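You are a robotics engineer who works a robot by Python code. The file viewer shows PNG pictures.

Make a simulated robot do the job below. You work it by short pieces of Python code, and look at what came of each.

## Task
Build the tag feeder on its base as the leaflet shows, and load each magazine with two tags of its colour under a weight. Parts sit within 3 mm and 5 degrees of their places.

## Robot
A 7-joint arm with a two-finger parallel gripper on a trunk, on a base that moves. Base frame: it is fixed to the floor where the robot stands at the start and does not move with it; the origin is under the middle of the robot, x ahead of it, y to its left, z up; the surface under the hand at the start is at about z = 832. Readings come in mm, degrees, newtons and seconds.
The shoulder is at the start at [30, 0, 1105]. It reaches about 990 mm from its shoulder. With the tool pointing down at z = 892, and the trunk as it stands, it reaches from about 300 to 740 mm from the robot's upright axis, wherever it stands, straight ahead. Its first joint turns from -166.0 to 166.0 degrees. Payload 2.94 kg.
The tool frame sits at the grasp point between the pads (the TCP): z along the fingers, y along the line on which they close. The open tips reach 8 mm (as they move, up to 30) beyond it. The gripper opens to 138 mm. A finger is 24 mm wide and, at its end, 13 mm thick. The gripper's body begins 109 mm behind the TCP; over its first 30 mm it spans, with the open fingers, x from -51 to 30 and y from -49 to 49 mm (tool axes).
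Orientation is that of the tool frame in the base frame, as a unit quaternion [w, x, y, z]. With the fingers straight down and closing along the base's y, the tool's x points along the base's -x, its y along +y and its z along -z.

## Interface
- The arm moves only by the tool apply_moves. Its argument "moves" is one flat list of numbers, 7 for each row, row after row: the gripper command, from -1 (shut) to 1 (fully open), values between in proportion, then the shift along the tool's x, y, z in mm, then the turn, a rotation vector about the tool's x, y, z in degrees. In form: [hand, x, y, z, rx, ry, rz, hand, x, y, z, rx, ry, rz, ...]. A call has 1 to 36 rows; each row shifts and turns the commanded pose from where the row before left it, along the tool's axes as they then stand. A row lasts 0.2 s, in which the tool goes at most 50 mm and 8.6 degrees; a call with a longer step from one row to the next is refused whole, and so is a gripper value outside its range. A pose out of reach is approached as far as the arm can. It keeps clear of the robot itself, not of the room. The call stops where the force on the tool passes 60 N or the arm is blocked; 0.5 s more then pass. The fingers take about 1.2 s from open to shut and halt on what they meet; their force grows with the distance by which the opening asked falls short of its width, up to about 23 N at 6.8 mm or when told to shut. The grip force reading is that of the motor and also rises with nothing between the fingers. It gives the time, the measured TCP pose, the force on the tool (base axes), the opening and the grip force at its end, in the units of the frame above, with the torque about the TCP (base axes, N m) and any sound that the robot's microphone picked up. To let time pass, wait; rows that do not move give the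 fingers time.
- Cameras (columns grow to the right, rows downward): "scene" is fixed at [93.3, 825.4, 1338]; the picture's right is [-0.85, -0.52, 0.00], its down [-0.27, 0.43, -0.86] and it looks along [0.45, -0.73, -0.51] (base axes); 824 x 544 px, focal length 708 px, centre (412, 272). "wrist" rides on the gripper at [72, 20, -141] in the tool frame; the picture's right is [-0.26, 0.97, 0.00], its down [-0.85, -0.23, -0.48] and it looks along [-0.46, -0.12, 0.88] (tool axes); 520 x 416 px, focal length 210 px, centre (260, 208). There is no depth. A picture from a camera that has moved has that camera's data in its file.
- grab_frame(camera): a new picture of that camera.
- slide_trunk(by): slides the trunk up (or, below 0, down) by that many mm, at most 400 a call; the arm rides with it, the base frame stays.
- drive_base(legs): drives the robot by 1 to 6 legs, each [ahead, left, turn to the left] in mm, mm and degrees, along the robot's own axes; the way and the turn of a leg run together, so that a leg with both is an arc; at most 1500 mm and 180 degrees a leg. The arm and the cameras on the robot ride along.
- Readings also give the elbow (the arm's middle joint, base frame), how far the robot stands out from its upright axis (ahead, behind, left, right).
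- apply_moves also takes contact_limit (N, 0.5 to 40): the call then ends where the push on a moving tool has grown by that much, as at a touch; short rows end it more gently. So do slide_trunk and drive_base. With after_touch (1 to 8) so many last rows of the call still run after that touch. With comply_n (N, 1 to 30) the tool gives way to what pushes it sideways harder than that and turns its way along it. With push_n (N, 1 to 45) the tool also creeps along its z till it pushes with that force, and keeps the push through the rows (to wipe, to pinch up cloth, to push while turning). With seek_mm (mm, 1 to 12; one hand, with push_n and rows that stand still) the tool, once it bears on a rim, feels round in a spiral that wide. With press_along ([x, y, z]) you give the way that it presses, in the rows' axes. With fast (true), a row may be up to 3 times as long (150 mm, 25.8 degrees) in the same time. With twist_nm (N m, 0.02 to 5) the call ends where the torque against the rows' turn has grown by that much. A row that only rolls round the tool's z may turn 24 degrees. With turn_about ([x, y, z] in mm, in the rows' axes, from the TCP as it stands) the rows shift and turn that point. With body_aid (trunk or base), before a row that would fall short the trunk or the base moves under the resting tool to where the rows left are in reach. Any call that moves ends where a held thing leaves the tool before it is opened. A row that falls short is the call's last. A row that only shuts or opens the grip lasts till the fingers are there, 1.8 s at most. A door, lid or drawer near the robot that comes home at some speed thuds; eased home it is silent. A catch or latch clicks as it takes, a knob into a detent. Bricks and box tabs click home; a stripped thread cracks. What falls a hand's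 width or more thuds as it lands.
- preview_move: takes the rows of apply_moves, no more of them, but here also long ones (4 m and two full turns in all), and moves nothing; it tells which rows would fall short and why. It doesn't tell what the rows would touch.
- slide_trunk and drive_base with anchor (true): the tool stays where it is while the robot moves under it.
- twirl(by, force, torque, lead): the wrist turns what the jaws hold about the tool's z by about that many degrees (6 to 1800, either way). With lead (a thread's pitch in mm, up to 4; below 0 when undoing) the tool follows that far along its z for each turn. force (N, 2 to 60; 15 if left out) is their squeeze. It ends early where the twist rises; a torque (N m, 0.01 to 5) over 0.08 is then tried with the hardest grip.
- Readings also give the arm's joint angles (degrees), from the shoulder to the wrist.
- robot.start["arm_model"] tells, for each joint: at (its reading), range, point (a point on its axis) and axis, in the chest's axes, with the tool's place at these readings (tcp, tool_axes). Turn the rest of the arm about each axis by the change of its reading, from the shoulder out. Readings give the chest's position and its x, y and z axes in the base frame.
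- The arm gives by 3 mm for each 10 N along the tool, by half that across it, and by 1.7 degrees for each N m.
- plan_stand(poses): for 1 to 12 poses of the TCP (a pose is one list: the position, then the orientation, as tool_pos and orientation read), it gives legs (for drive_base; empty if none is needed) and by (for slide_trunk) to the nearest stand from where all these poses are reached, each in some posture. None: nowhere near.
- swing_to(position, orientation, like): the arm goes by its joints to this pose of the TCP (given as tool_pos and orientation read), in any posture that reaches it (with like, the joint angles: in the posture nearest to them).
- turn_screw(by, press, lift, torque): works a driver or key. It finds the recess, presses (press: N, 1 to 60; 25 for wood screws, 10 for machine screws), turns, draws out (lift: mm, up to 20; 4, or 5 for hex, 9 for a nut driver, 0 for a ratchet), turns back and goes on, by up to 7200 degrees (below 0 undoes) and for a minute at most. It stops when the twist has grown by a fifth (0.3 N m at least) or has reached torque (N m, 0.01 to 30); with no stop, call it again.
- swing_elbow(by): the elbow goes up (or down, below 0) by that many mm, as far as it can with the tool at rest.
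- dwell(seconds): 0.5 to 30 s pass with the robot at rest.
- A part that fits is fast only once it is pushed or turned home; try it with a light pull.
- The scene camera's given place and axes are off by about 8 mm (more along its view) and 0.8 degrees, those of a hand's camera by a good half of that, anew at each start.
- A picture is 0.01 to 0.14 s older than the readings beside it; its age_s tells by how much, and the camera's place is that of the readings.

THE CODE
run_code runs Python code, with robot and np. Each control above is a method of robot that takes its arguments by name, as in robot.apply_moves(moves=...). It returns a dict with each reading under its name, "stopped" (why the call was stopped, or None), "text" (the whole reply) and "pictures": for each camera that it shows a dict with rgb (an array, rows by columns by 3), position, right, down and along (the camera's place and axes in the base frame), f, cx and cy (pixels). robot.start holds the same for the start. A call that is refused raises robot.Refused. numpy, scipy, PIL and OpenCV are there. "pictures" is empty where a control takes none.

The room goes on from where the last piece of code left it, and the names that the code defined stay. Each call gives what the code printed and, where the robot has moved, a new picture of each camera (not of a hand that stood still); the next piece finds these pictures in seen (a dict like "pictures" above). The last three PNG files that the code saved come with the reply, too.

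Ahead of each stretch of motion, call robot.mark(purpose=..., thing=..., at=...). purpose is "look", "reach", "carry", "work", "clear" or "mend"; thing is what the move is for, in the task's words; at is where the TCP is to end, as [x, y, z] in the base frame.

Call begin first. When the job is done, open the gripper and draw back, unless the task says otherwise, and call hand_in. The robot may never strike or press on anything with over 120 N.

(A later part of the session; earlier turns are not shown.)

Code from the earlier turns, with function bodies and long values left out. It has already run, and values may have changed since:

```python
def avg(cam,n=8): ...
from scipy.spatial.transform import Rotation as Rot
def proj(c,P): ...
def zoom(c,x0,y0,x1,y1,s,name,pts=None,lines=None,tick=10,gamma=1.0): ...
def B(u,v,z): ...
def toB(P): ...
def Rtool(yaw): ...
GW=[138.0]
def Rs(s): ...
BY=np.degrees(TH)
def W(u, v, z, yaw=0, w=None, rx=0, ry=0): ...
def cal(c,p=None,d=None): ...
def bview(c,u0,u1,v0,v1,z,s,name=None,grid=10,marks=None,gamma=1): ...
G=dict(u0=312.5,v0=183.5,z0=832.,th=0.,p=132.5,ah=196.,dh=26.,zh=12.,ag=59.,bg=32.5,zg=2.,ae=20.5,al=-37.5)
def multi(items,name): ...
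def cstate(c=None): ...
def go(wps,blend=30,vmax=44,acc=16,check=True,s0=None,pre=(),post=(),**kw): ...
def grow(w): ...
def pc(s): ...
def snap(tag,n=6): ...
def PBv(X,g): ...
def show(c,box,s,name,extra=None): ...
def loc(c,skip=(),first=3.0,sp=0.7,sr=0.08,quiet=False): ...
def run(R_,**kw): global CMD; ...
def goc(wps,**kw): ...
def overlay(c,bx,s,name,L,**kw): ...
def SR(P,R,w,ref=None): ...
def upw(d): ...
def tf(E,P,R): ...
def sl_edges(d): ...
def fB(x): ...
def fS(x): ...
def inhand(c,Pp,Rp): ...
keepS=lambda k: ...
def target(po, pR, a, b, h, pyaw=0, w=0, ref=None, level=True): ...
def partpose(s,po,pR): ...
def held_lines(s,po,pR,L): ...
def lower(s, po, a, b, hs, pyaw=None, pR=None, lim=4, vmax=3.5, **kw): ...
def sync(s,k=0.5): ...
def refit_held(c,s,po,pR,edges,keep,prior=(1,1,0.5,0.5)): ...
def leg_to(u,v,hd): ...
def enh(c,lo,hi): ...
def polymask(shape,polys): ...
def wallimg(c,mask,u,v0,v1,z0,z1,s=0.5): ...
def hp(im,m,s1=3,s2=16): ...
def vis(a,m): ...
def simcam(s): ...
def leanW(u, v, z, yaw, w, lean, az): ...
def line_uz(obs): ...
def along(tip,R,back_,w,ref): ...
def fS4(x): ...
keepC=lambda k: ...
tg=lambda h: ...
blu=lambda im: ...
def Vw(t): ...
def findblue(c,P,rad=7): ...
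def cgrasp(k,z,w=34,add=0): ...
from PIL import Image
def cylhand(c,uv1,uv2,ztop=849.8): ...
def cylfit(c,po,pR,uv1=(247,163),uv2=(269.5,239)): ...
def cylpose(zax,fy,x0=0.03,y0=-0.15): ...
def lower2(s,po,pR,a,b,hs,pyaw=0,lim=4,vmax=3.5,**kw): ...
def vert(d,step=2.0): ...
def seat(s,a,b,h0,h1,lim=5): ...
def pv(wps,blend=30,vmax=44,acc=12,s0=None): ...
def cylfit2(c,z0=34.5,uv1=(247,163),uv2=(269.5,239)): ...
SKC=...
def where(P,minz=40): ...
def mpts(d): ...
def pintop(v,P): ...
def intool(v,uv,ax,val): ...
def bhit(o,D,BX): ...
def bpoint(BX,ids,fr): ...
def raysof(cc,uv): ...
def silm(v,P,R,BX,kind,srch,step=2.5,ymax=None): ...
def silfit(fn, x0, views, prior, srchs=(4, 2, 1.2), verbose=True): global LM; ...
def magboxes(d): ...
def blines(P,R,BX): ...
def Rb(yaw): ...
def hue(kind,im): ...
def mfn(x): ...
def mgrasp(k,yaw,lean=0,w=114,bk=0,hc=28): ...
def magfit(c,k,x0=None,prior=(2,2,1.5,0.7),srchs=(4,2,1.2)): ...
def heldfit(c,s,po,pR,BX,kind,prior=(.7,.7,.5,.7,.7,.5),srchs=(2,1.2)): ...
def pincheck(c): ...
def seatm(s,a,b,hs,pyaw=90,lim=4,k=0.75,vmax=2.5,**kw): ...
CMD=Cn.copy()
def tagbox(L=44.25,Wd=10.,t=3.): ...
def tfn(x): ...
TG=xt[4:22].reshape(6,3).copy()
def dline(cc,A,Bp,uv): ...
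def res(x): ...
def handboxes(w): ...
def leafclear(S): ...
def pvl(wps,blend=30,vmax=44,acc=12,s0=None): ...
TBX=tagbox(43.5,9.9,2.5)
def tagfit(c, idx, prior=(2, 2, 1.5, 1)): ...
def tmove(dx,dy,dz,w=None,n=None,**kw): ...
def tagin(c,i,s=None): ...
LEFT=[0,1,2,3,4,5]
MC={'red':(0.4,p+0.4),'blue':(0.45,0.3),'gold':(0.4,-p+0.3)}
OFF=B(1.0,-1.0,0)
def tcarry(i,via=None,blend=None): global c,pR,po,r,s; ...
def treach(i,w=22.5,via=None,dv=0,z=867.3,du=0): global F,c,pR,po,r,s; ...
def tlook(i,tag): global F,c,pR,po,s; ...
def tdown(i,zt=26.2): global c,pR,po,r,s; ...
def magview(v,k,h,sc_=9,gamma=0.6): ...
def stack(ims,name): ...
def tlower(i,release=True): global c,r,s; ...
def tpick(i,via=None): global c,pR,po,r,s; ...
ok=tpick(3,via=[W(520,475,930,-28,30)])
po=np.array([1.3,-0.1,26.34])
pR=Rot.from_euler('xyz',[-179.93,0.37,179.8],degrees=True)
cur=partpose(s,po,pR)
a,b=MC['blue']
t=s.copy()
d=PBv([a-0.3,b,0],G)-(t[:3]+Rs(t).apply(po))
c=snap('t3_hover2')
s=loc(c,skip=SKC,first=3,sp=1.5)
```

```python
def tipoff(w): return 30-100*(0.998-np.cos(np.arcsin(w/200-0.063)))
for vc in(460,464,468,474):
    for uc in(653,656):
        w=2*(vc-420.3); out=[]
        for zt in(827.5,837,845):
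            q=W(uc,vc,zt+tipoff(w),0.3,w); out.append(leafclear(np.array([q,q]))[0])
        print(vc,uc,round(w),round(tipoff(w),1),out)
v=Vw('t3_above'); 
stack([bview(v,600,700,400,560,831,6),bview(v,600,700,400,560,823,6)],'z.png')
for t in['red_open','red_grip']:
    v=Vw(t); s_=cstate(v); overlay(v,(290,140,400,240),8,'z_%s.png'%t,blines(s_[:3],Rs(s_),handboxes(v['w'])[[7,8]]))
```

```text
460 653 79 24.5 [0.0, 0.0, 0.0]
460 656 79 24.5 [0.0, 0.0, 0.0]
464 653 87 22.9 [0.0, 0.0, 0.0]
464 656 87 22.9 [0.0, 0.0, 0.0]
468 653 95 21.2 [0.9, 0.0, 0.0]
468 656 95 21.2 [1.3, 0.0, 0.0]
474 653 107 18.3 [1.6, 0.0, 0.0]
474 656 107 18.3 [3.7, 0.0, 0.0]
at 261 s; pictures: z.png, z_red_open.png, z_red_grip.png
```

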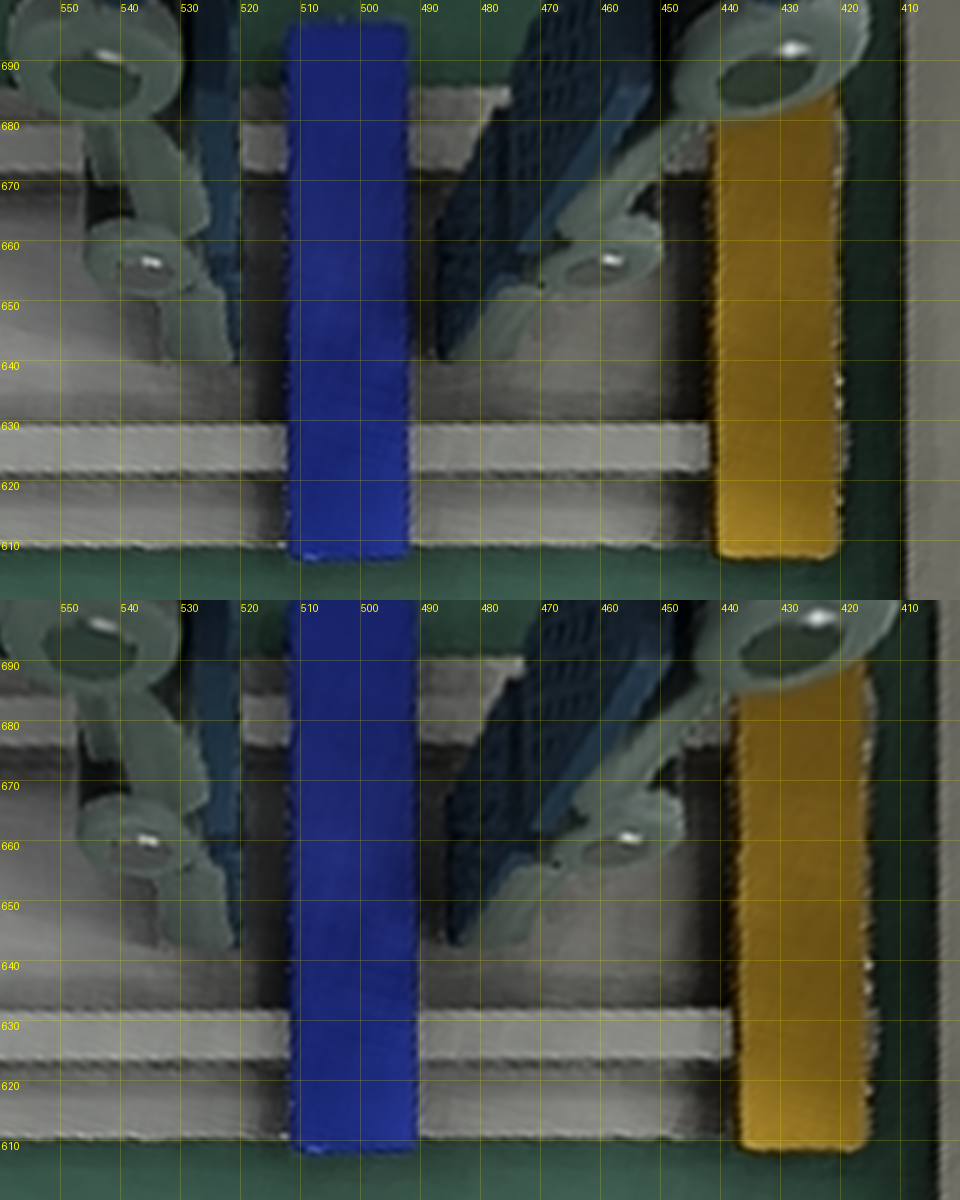

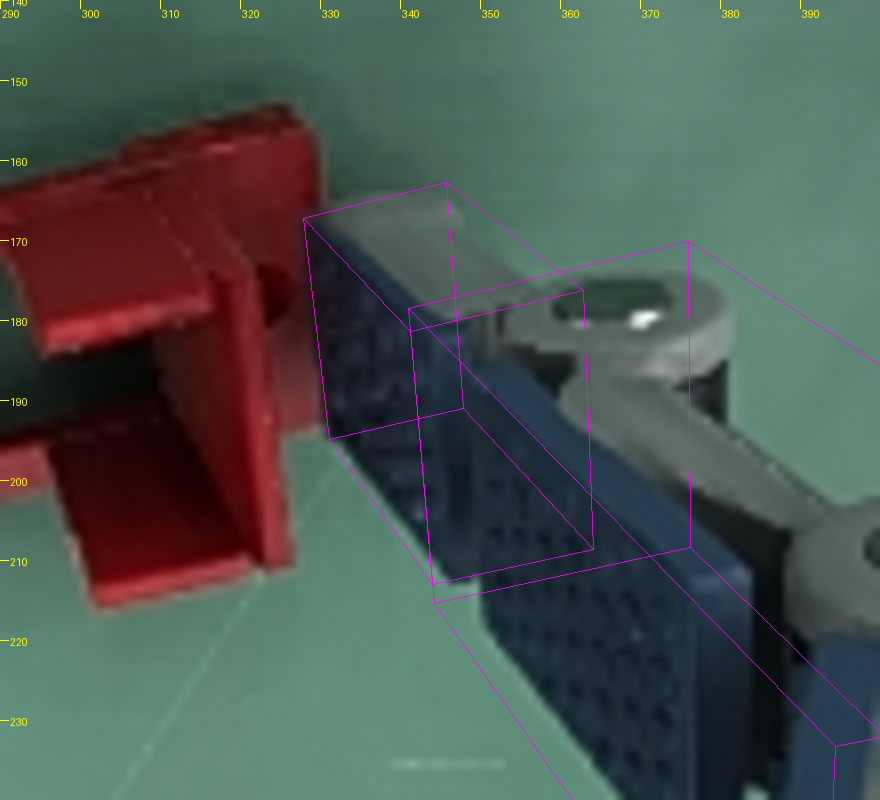

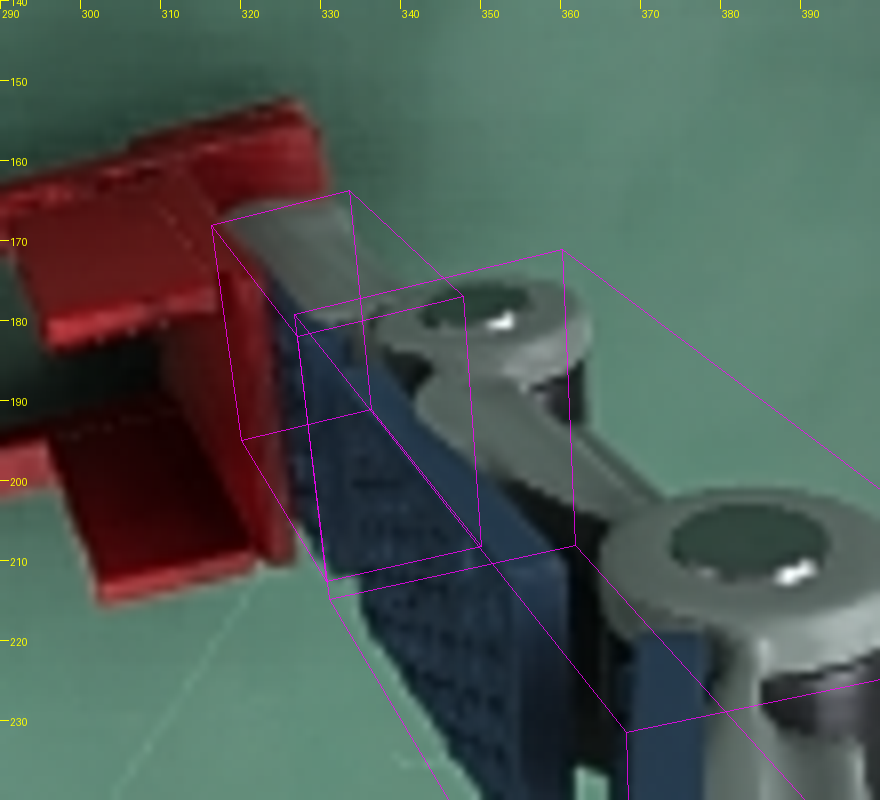

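```python
def sweeppose(vc,w,zt,lean,uc=651):
    R=Rtool(0.3+BY)*Rot.from_euler('y',lean,degrees=True); return SR(B(uc,vc,zt)-R.apply([0,0,tipoff(w)]),R,w,BY)
for lean in(5,7,9):
  for vc in(468,474):
    w=2*(vc-420.3); print(lean,vc,round(w),[leafclear(np.array([sweeppose(vc,w,zt,lean,652)]*2))[0] for zt in(827.5,838)], 'wrist',toB(sweeppose(vc,w,838,lean,652)[:3]+Rs(sweeppose(vc,w,838,lean,652)).apply([0,0,-272])))
# size of the wrist housing from the scene picture
sc=avg('scene'); s_=cstate(c); Wc=s_[:3]+Rs(s_).apply([0,0,-272]); print(toB(Wc),proj(cal(sc),Wc), 708/((Wc-cal(sc)['position'])@cal(sc)['along']))
zoom(sc,500,0,660,200,5,'z.png',pts=[proj(cal(sc),Wc)],tick=20)
```

```text
5 468 95 [4.2, 1.3] wrist [ 677.56  468.13 1130.11]
5 474 107 [6.0, 2.6] wrist [ 677.3   474.13 1127.15]
7 468 95 [6.7, 2.3] wrist [ 687.73  468.19 1129.04]
7 474 107 [8.9, 4.6] wrist [ 687.37  474.19 1126.09]
9 468 95 [9.4, 5.5] wrist [ 697.87  468.24 1127.62]
9 474 107 [12.0, 7.1] wrist [ 697.4   474.24 1124.68]
[ 312.02  183.2  1145.5 ] [573.46  60.18] 0.9258291571612998
at 261 s; pictures: z.png
```

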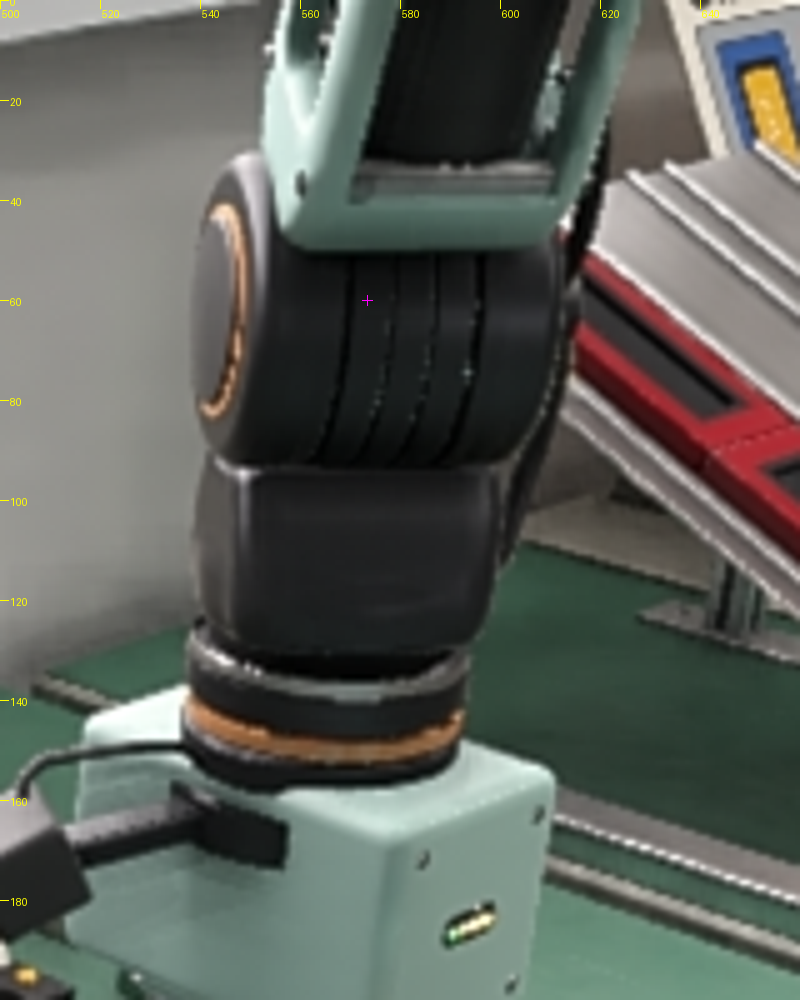

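```python
Th=sweeppose(473.3,107,839,9,652); T1=sweeppose(497,107,880,9,645); m=W(520,490,930,-22,70,0,4)
a0=CMD.copy(); a0[2]=935; a0[4:6]=0
wps=[a0,m,T1,Th]; bl=[22,70,25]
if pvl(wps,bl,44,9):
    robot.mark(purpose='reach',thing='gold tag',at=[float(x) for x in sweeppose(474,107,827.5,9,652)[:3]])
    r=goc(wps,blend=bl,vmax=44,acc=9)
    c=snap('t5_above'); s=cstate(c); x,F=tagfit(c,[5],(2,2,0.7,1)); po,pR=inhand(c,*F[0][:2]); print(po,pR.as_euler('xyz',degrees=True))
    tipc=s[:3]+Rs(s).apply([0,-r['width']/2,tipoff(r['width'])]); print('pad tip',toB(tipc),'tag',toB(F[0][0]))
    overlay(c,(110,110,400,290),4,'z.png',blines(*F[0][:3])+blines(s[:3],Rs(s),handboxes(r['width'])[[0,7]]))
```

```text
20 every row is in reach leaflet (1.9, array([652.32, 481.72, 871.7 ]), array([ 16.  , -76.99, -79.11]))
at 261 s; pictures: scene, wrist
```

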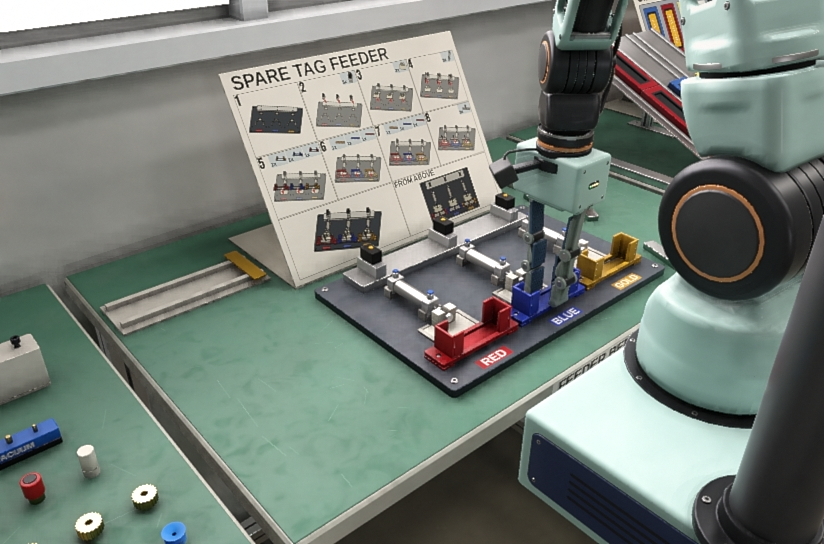

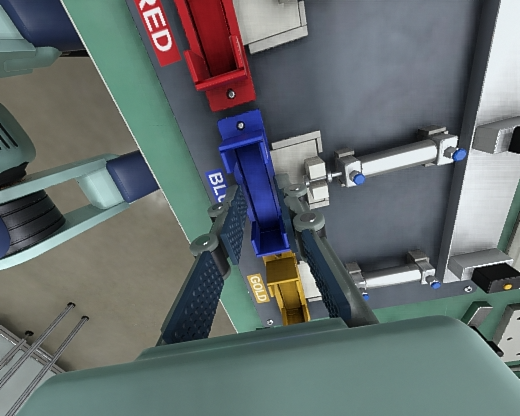

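```python
Th=sweeppose(473.3,107,838.5,9,652.5); T1=sweeppose(503,107,846,9,653); m=W(520,505,928,-20,80,0,5)
wps=[a0,m,T1,Th]; bl=[22,60,14]
if pvl(wps,bl,44,9):
    robot.mark(purpose='reach',thing='gold tag',at=[float(x) for x in sweeppose(474,107,827.5,9,652)[:3]])
    r=goc(wps,blend=bl,vmax=44,acc=9)
    c=snap('t5_above'); s=cstate(c); x,F=tagfit(c,[5],(2,2,0.7,1)); po,pR=inhand(c,*F[0][:2]); print(po,pR.as_euler('xyz',degrees=True))
    tipc=s[:3]+Rs(s).apply([0,-r['width']/2,tipoff(r['width'])]); print('pad tip',toB(tipc),'tag',toB(F[0][0]))
    overlay(c,(110,110,400,290),4,'z.png',blines(*F[0][:3])+blines(s[:3],Rs(s),handboxes(r['width'])[[0,7]]))
```

```text
20 every row is in reach leaflet (6.9, array([655.37, 473.32, 856.63]), array([ 16.  , -66.6 , -94.06]))
t=264.8 uvz [654.   474.76 856.4 ] yaw 0.45 tilt [-0.03  9.17] w 106.4 gf 0.4 F [-0.1  -0.35  2.2 ] T [-0.11  0.01  0.  ] J [-12.  67.   4.  43.  -1.  79.  14.] stop: None
   cmd [655.37 473.32 856.63   0.3   -0.     9.  ] meas-cmd [-1.37  1.45 -0.23  0.15 -0.03  0.17]
fit [-0.88  3.49  2.23 -0.54] 
 sd [0.1  0.29 0.37 0.89] [('t5_above', 18, 0.11)]
[  0.6  -39.09  23.86] [-179.91    9.13 -179.44]
pad tip [651.62 422.1  838.51] tag [650.08 436.2  833.33]
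at 265 s; pictures: scene, wrist, z.png
```

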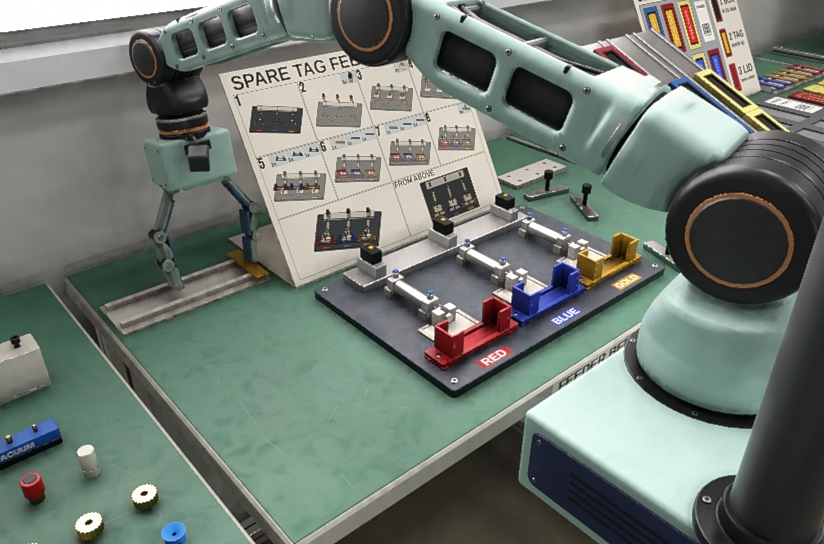

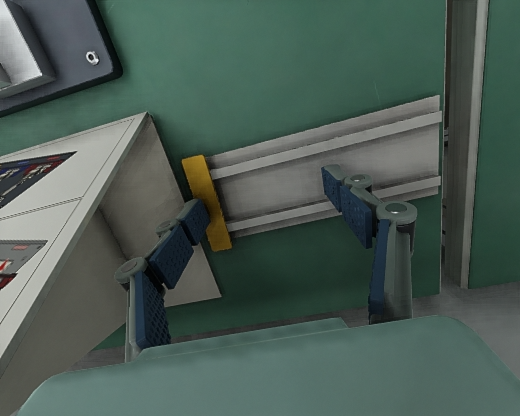

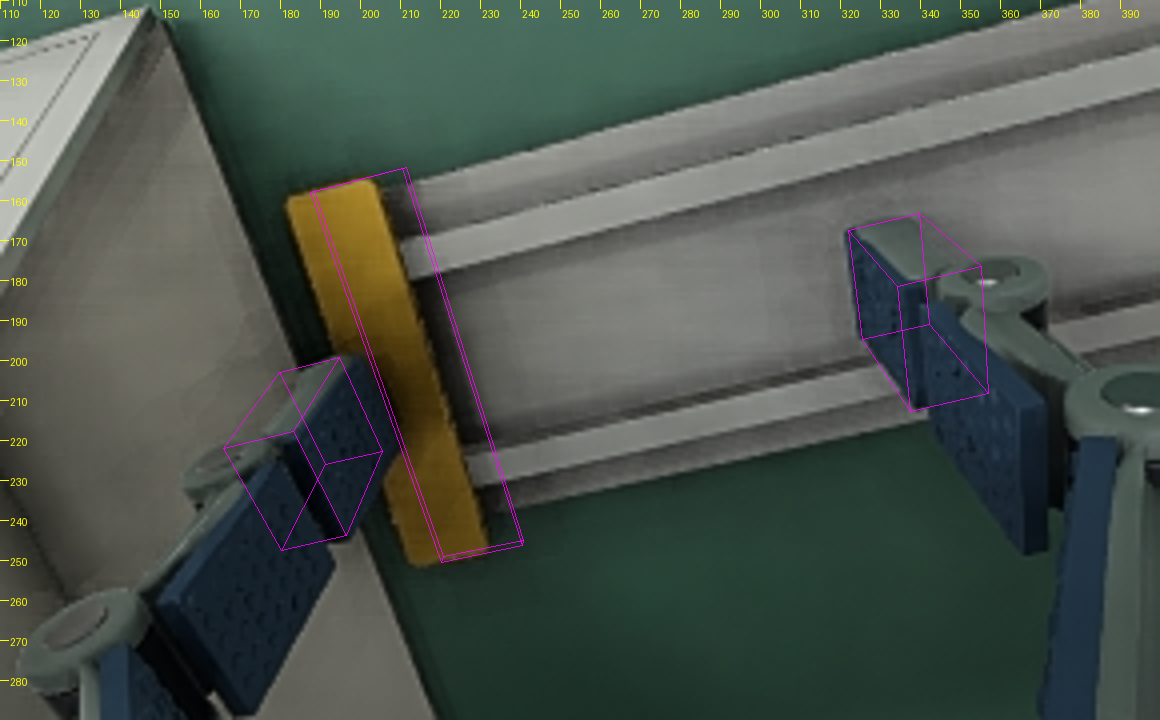

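```python
v=Vw('red_open'); s_=cstate(v)
I1=overlay(v,(140,170,240,270),7,'z.png',blines(s_[:3],Rs(s_),handboxes(v['w'])[[0]]))
I2=overlay(c,(140,170,240,270),7,'z.png',blines(s[:3],Rs(s),handboxes(c['w'])[[0]]),gamma=0.7)
O=Image.new('RGB',(1400,700)); O.paste(I1,(0,0)); O.paste(I2,(700,0)); O.save('z.png')
sc2=avg('scene')
I1=overlay(sc2,(140,170,290,310),5,'z2.png',blines(s[:3],Rs(s),handboxes(c['w'])[[0,7]])); I2=zoom(sc,140,170,290,310,5,'z2.png'); 
O=Image.new('RGB',(1500,700)); O.paste(I1,(0,0)); O.paste(I2,(750,0)); O.save('z2.png')
multi([(sc2,215,225,280,290,10),(sc,215,225,280,290,10)],'z3.png')
```

```text
at 265 s; pictures: z.png, z2.png, z3.png
```

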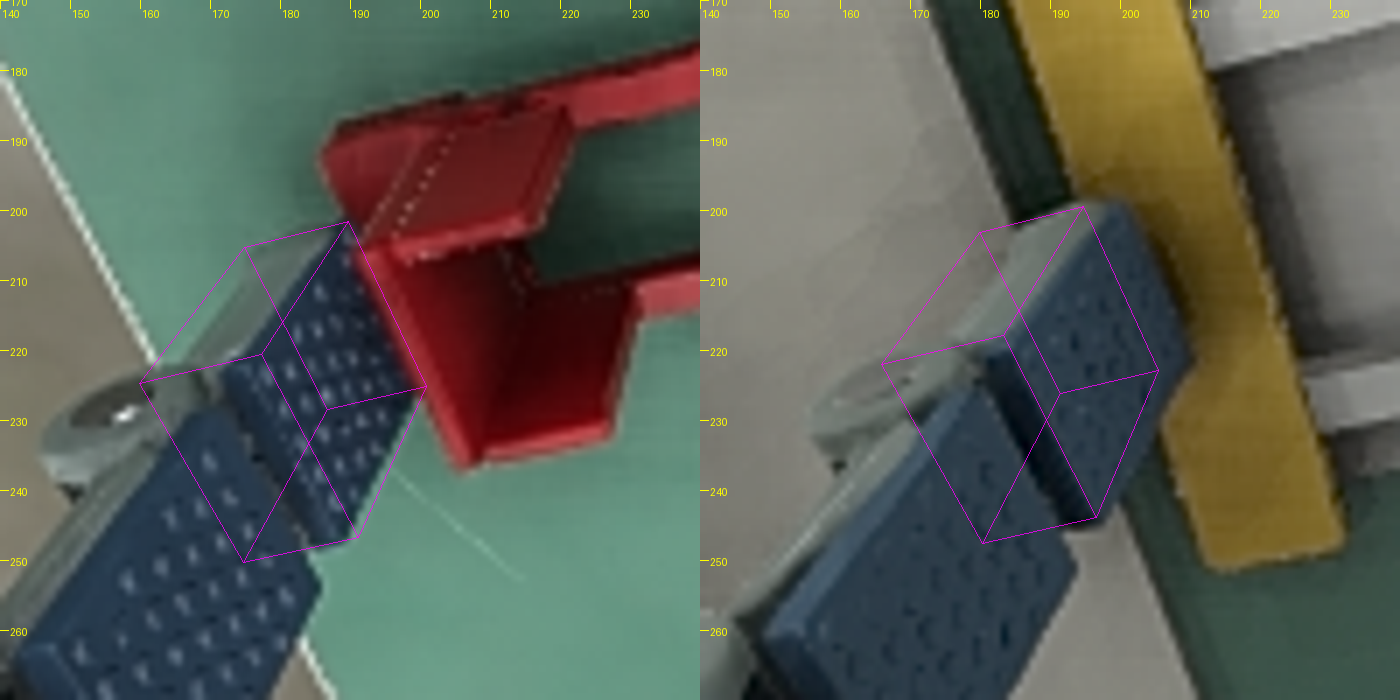

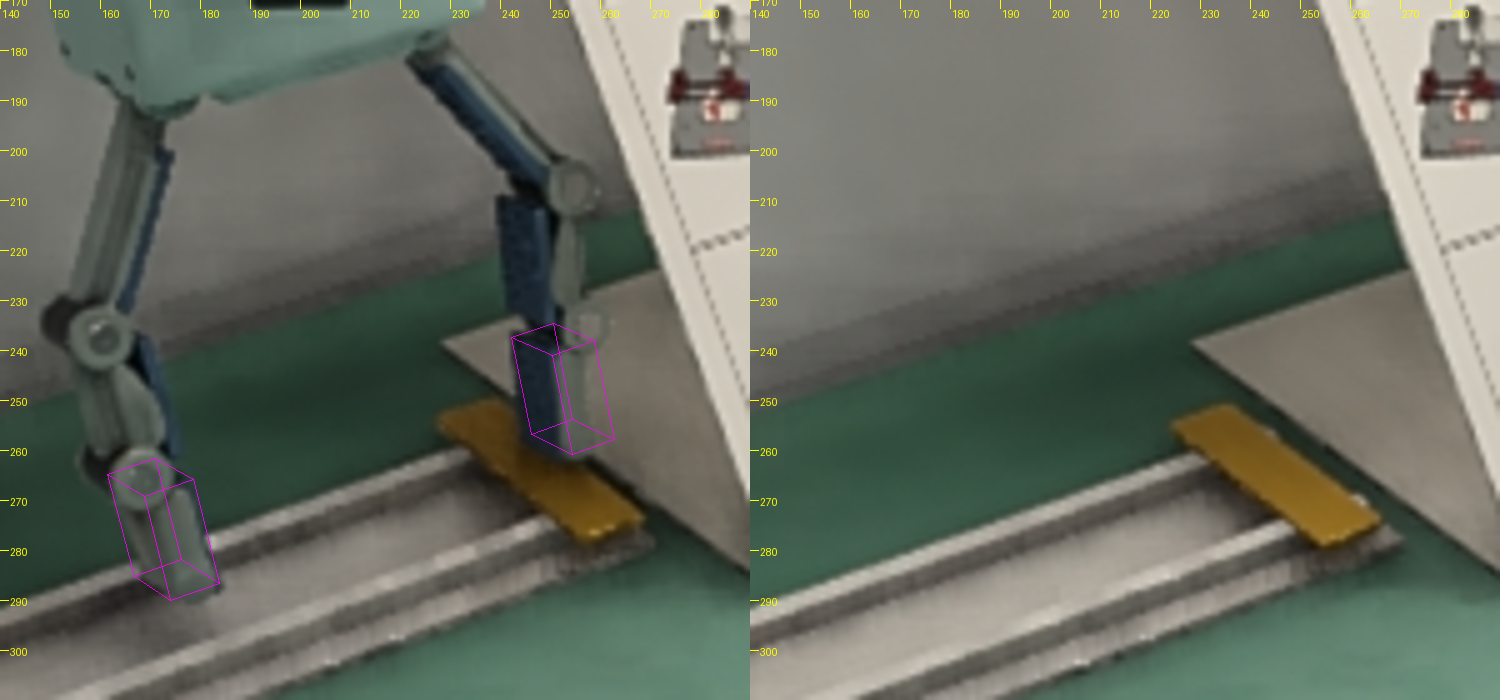

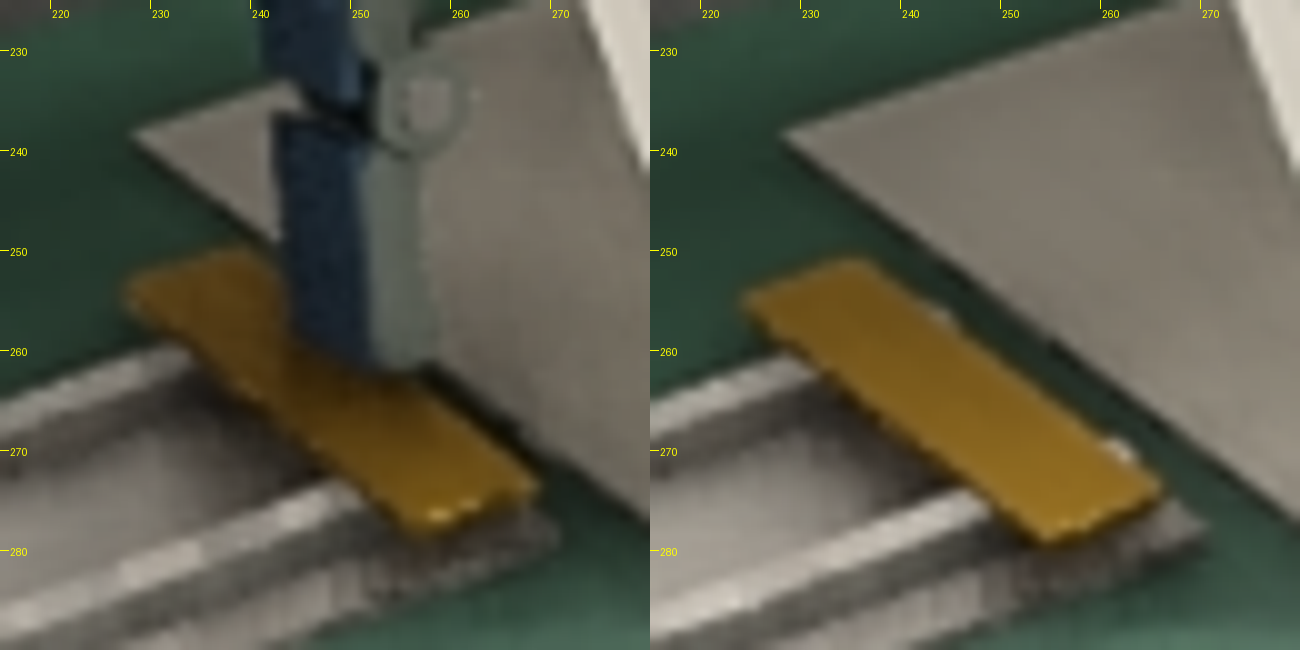

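```python
fn=lambda y:[(B(y[0],y[1],y[3]),Rb(y[2]),TBX,'gold')]
y=silfit(fn,[650.5,428.6,0,831.6],[(c,0)],[2,2,2,0.5],(3,1.5,1)); print(y); TG[5]=y[:3]
q=s.copy(); q[2]+=2.5; q[6]=118; print(leafclear(np.array([q,q])))
robot.mark(purpose='mend',thing='gold tag',at=[float(x) for x in s[:3]-[0,0,9]])
r=run([upw(2.6),upw(0),grow(118)])
c=snap('t5_above2'); s=cstate(c); y=silfit(fn,y,[(c,0)],[2,2,2,0.5],(3,1.5,1)); F=fn(y)
tipc=s[:3]+Rs(s).apply([0,-r['width']/2,tipoff(r['width'])]); print('pad tip',toB(tipc),'tag edge',y[1]-9.9)
overlay(c,(130,130,270,270),6,'z.png',blines(*F[0][:3])+blines(s[:3],Rs(s),handboxes(r['width'])[[0]]),gamma=0.7)
```

```text
fit [650.03 429.21  -1.2  833.05] 
 sd [0.07 0.18 0.21 0.34] [('t5_above', 39, 0.13)]
[650.03 429.21  -1.2  833.05]
(4.1, array([654.16, 475.32, 859.29]), array([ 16.  , -69.9 , -95.33]))
t=265.7 uvz [654.58 473.58 857.3 ] yaw 0.45 tilt [-0.02  9.28] w 118.0 gf 0.1 F [-0.62  0.64 -0.3 ] T [ 0.01 -0.05 -0.02] J [-12.  67.   4.  43.  -1.  79.  14.] stop: None
    mean force [-0.41, -0.12, 0.21]
   cmd [655.37 473.32 859.23   0.3   -0.     9.  ] meas-cmd [-0.79  0.27 -1.93  0.15 -0.02  0.28]
fit [650.27 426.9   -1.72 832.34] 
 sd [0.07 0.15 0.17 0.32] [('t5_above2', 47, 0.17)]
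pad tip [652.46 415.24 843.42] tag edge 416.9989845891128
at 266 s; pictures: scene, wrist, z.png
```

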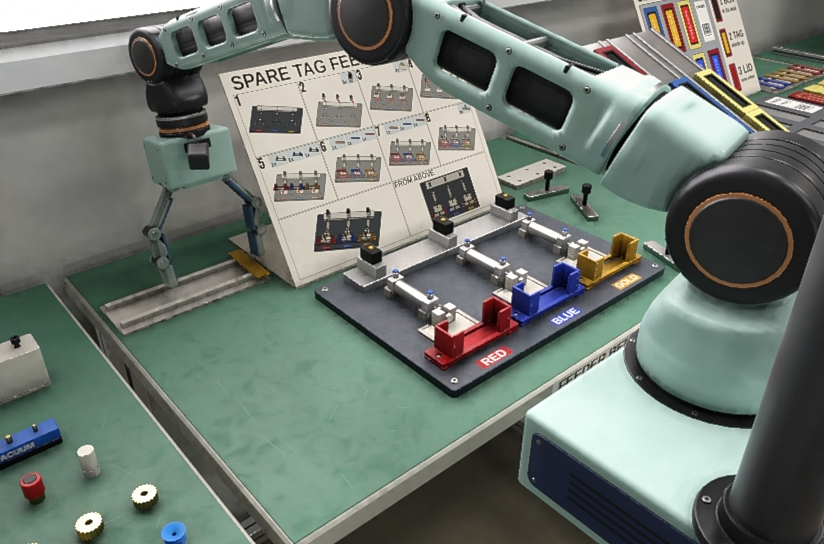

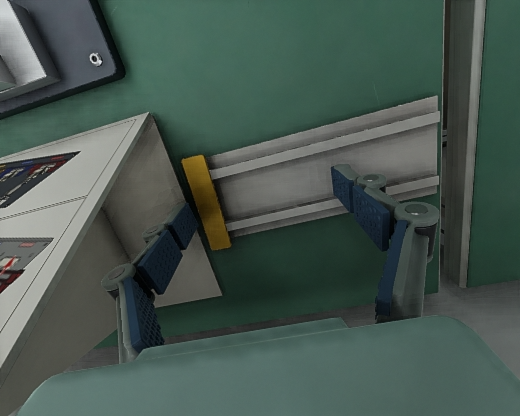

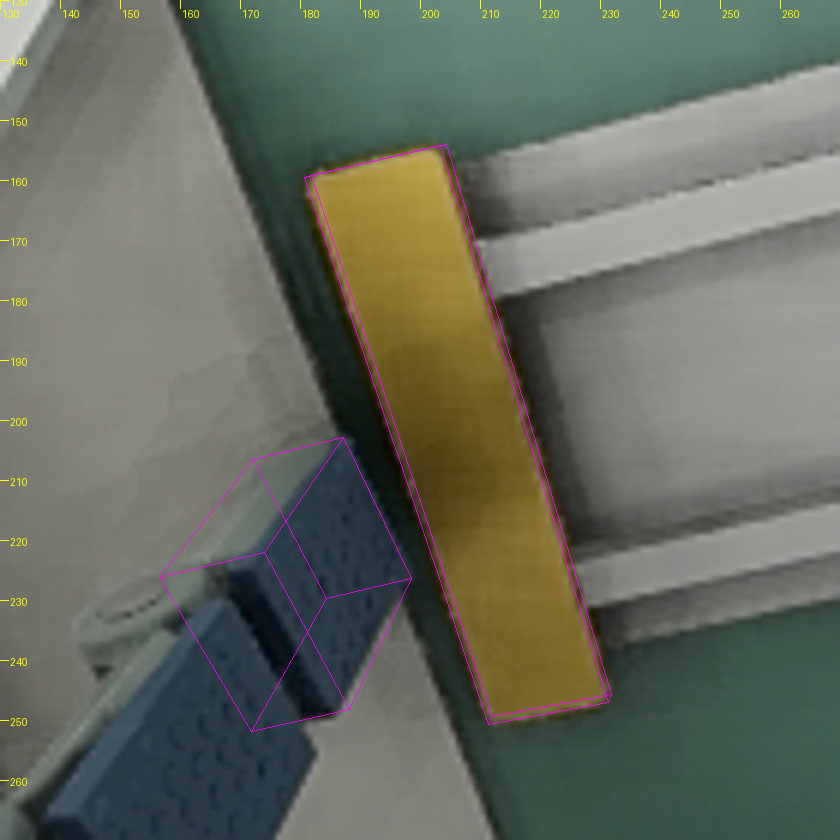

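```python
ZF=CMD[2]; print(s[2])
GW[0]=122
r=run([upw(-2)]+[upw(-3.1)]*4,contact_limit=2.5)
c=snap('t5_down'); s=cstate(c); y=silfit(fn,y,[(c,0)],[2,2,2,0.5],(3,1.5,1)); F=fn(y)
tipc=s[:3]+Rs(s).apply([0,-r['width']/2,tipoff(r['width'])]); print('pad tip',toB(tipc),'tag edge',y[1]-9.9,'underside',y[3])
overlay(c,(130,130,270,270),6,'z.png',blines(*F[0][:3])+blines(s[:3],Rs(s),handboxes(r['width'])[[0]]),gamma=0.7)
zoom(avg('scene'),140,170,290,310,6,'z2.png',gamma=0.7)
```

```text
858.4333962392645
t=267.1 uvz [653.65 474.23 843.9 ] yaw 0.45 tilt [-0.02  9.28] w 122.1 gf 0.1 F [ 0.92  0.08 -0.4 ] T [-0.01 -0.   -0.01] J [-12.  68.   4.  43.  -1.  78.  14.] stop: None
   cmd [655.37 473.32 844.83   0.3   -0.     9.  ] meas-cmd [-1.73  0.92 -0.93  0.15 -0.02  0.28]
fit [650.52 426.96  -1.63 833.03] 
 sd [0.08 0.15 0.17 0.27] [('t5_down', 46, 0.21)]
pad tip [652.14 413.76 830.41] tag edge 417.05740549107463 underside 833.0292443431358
at 267 s; pictures: scene, wrist, z.png, z2.png
```

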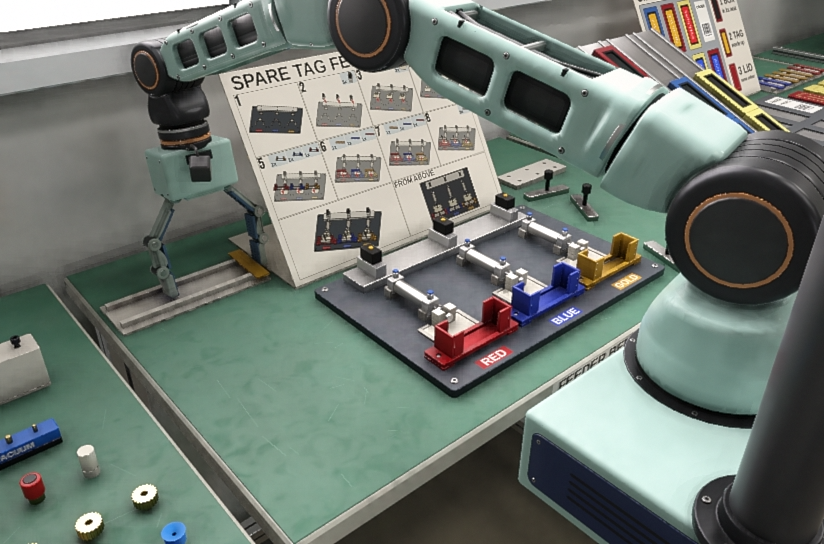

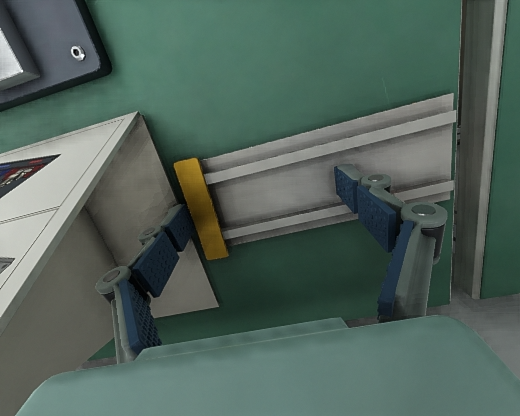

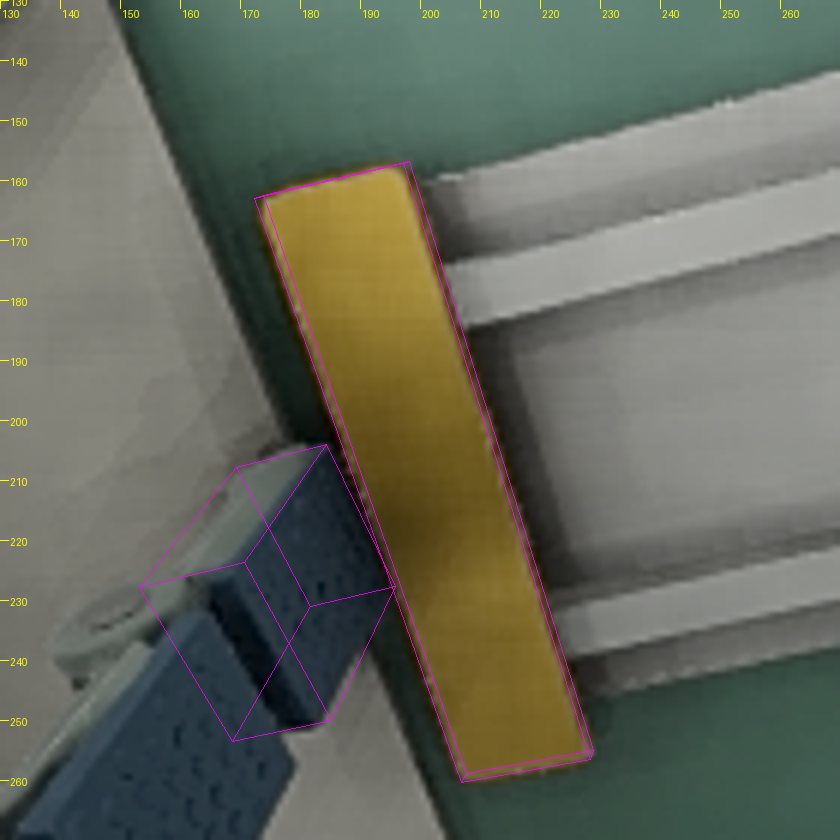

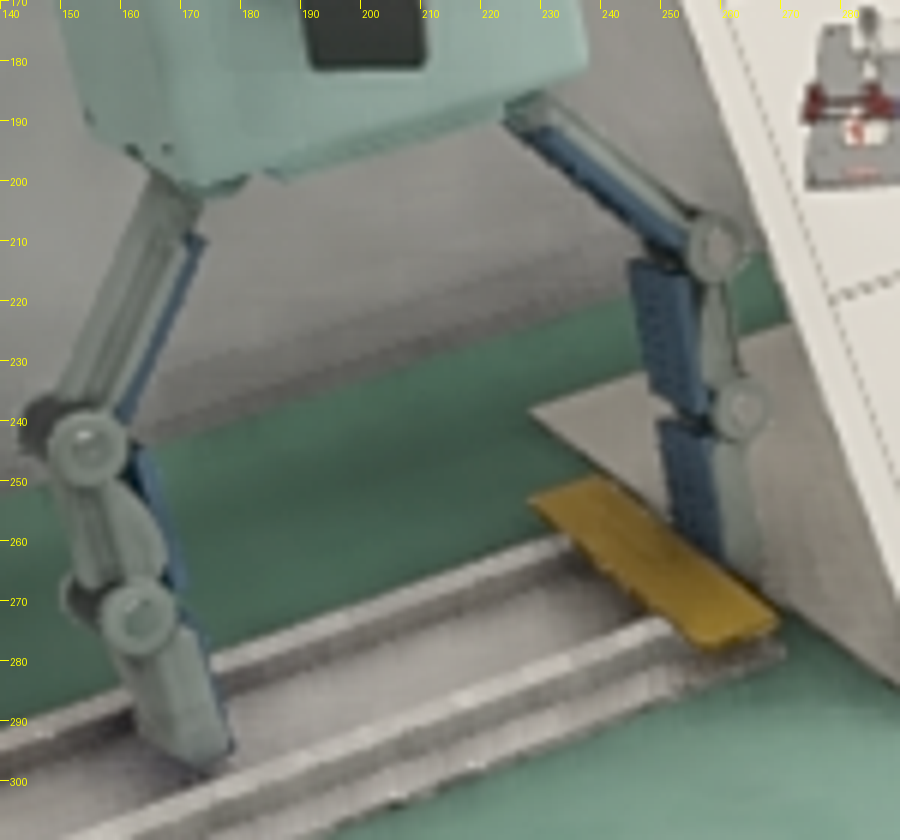

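```python
ws=[122,116,110,103,96,88,79,69,58,47,36,25]
ext=lambda w:(tipoff(w)-tipoff(122))*14.3/(tipoff(25)-tipoff(122))
R_=[]; zp=0
for i in range(1,len(ws)):
    zn=(ext(ws[i])+ext(ws[min(i+1,len(ws)-1)]))/2; R_.append([ws[i]/69-1,0,0,-(zn-zp),0,0,0]); zp=zn
robot.mark(purpose='reach',thing='gold tag',at=[float(x) for x in s[:3]+[0,0,14]])
r=run(R_)
c=snap('t5_swept'); s=cstate(c); y=silfit(fn,[650.5,472,0,832.7],[(c,0)],[3,3,3,0.5],(4,2,1)); F=fn(y); po,pR=inhand(c,*F[0][:2]); print(po,pR.as_euler('xyz',degrees=True))
overlay(c,(190,120,330,270),6,'z.png',blines(*F[0][:3]),gamma=0.7)
```

```text
t=270.2 uvz [655.26 476.1  857.4 ] yaw 0.23 tilt [-0.02  9.16] w 24.0 gf 0.1 F [-0.61 -0.4   0.9 ] T [0.   0.05 0.03] J [-12.  68.   4.  42.  -1.  79.  14.] stop: None
   cmd [657.61 473.33 858.96   0.3    0.     9.  ] meas-cmd [-2.34  2.77 -1.56 -0.07 -0.02  0.16]
fit [649.79 473.77   0.22 832.15] 
 sd [0.07 0.1  0.21 0.28] [('t5_swept', 50, 0.23)]
[ 1.89 -2.14 25.82] [ 179.98    9.11 -179.93]
at 270 s; pictures: scene, wrist, z.png
```

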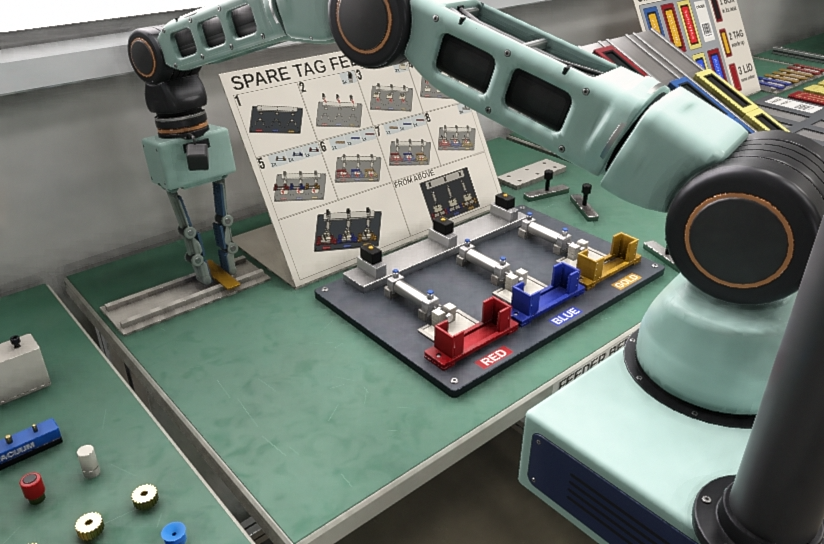

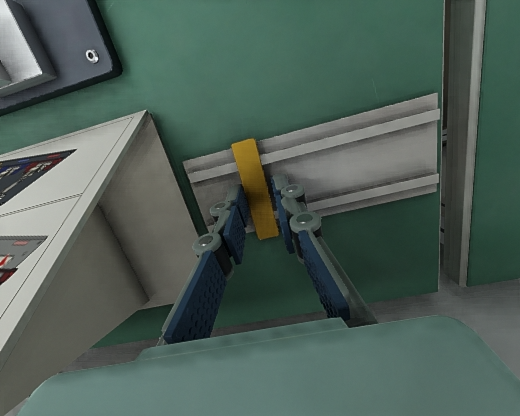

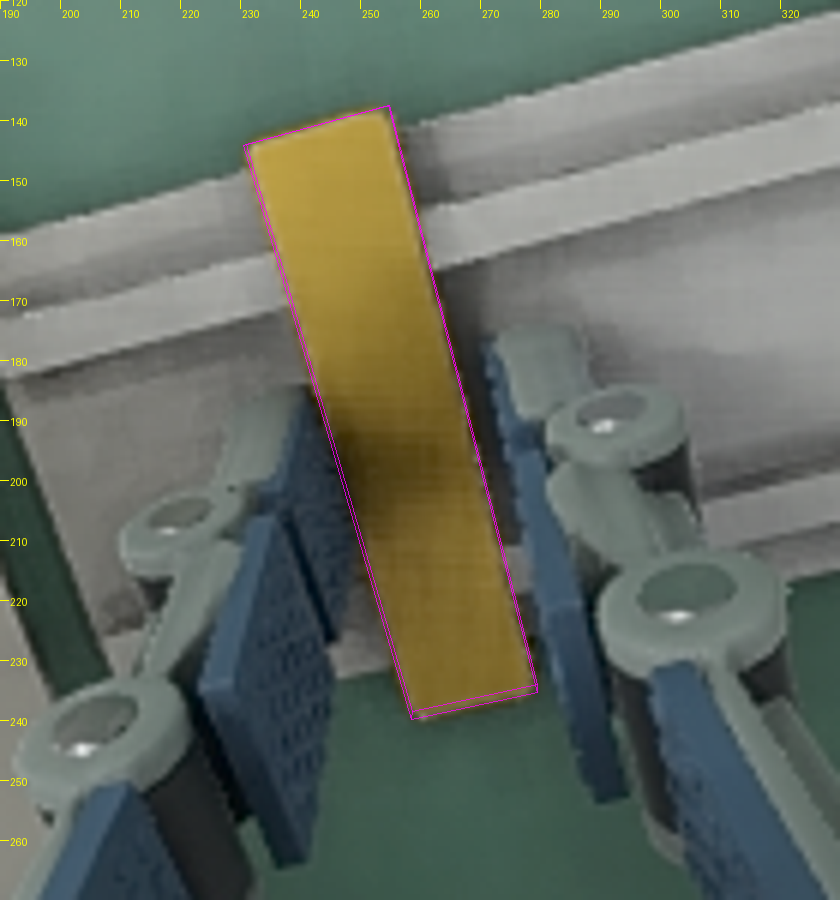

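```python
r=run([grow(0)])
c=snap('t5_grip'); s=cstate(c); y=silfit(fn,[649.8,475.8,0.2,832.2],[(c,0)],[3,3,1,0.3],(2,1.2)); F=fn(y); po,pR=inhand(c,*F[0][:2]); print(po,pR.as_euler('xyz',degrees=True))
if 19<r['width']<21.5 and abs(po[1])<0.6:
    a,b=MC['gold']; T=target(po,pR,a-0.3,b,47,-90,0,ref=BY-90,level=False); T[:3]+=OFF; print(pc(T))
    a0=CMD.copy(); a0[2]=925; a0[:3]+=B(0,8,0); a0[3]-=1; T1=T.copy(); T1[2]=940; T1[3]+=1
    wps=[a0,W(510,478,932,-18,0,0,9),T1,T]; bl=[30,60,18]
    if pvl(wps,bl,36,9):
        robot.mark(purpose='carry',thing='gold tag',at=[float(x) for x in T[:3]-[0,0,29]])
        r=goc(wps,blend=bl,vmax=36,acc=9); LEFT.remove(5)
        c=snap('t5_hover'); s=loc(c,skip=SKC,first=4,sp=1.5); print(partpose(s,po,pR))
        show(c,(160,70,340,270),5,'z.png',extra=blines(s[:3]+Rs(s).apply(po),Rs(s)*pR,TBX))
```

```text
t=271.0 uvz [655.26 476.1  857.4 ] yaw 0.23 tilt [-0.02  9.16] w 20.0 gf 23.0 F [-0.82 -0.05  0.2 ] T [ 0.01  0.   -0.01] J [-12.  68.   4.  42.  -1.  79.  14.] stop: None
    mean force [-0.04, -0.05, -0.01]
   cmd [657.61 473.33 858.96   0.3    0.     9.  ] meas-cmd [-2.34  2.77 -1.56 -0.07 -0.02  0.16]
fit [649.74 476.06   0.56 832.11] 
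 sd [0.07 0.11 0.21 0.23] [('t5_grip', 39, 0.21)]
[ 1.95  0.19 25.88] [179.92   9.1  179.73]
[311.64  45.66 904.12 -90.09  -0.04   9.1    0.  ]
24 every row is in reach leaflet (20.0, array([657.61, 473.52, 860.51]), array([  15. ,  -50. , -118.5]))
t=276.2 uvz [311.37  47.13 901.9 ] yaw -89.93 tilt [-0.01  9.11] w 20.0 gf 22.6 F [-0.8   1.22  0.3 ] T [ 0.01 -0.02 -0.01] J [ 28.  24. -23. 119.  21.  48.  25.] stop: None
   cmd [311.64  45.66 904.12 -90.09  -0.04   9.1 ] meas-cmd [-0.27  1.46 -2.22  0.17  0.02  0.01]
loc t5_hover n 101 0 med 0.10 d [ 0.47 -0.51  0.54 -0.02  0.04  0.06] sd [0.28 0.27 0.14] plate pose [   1.53 -137.99  902.98  -90.01    0.02    9.      0.  ]
[   1.71 -132.02   45.85  -89.74   -0.11   -0.06]
at 276 s; pictures: scene, wrist, z.png
```

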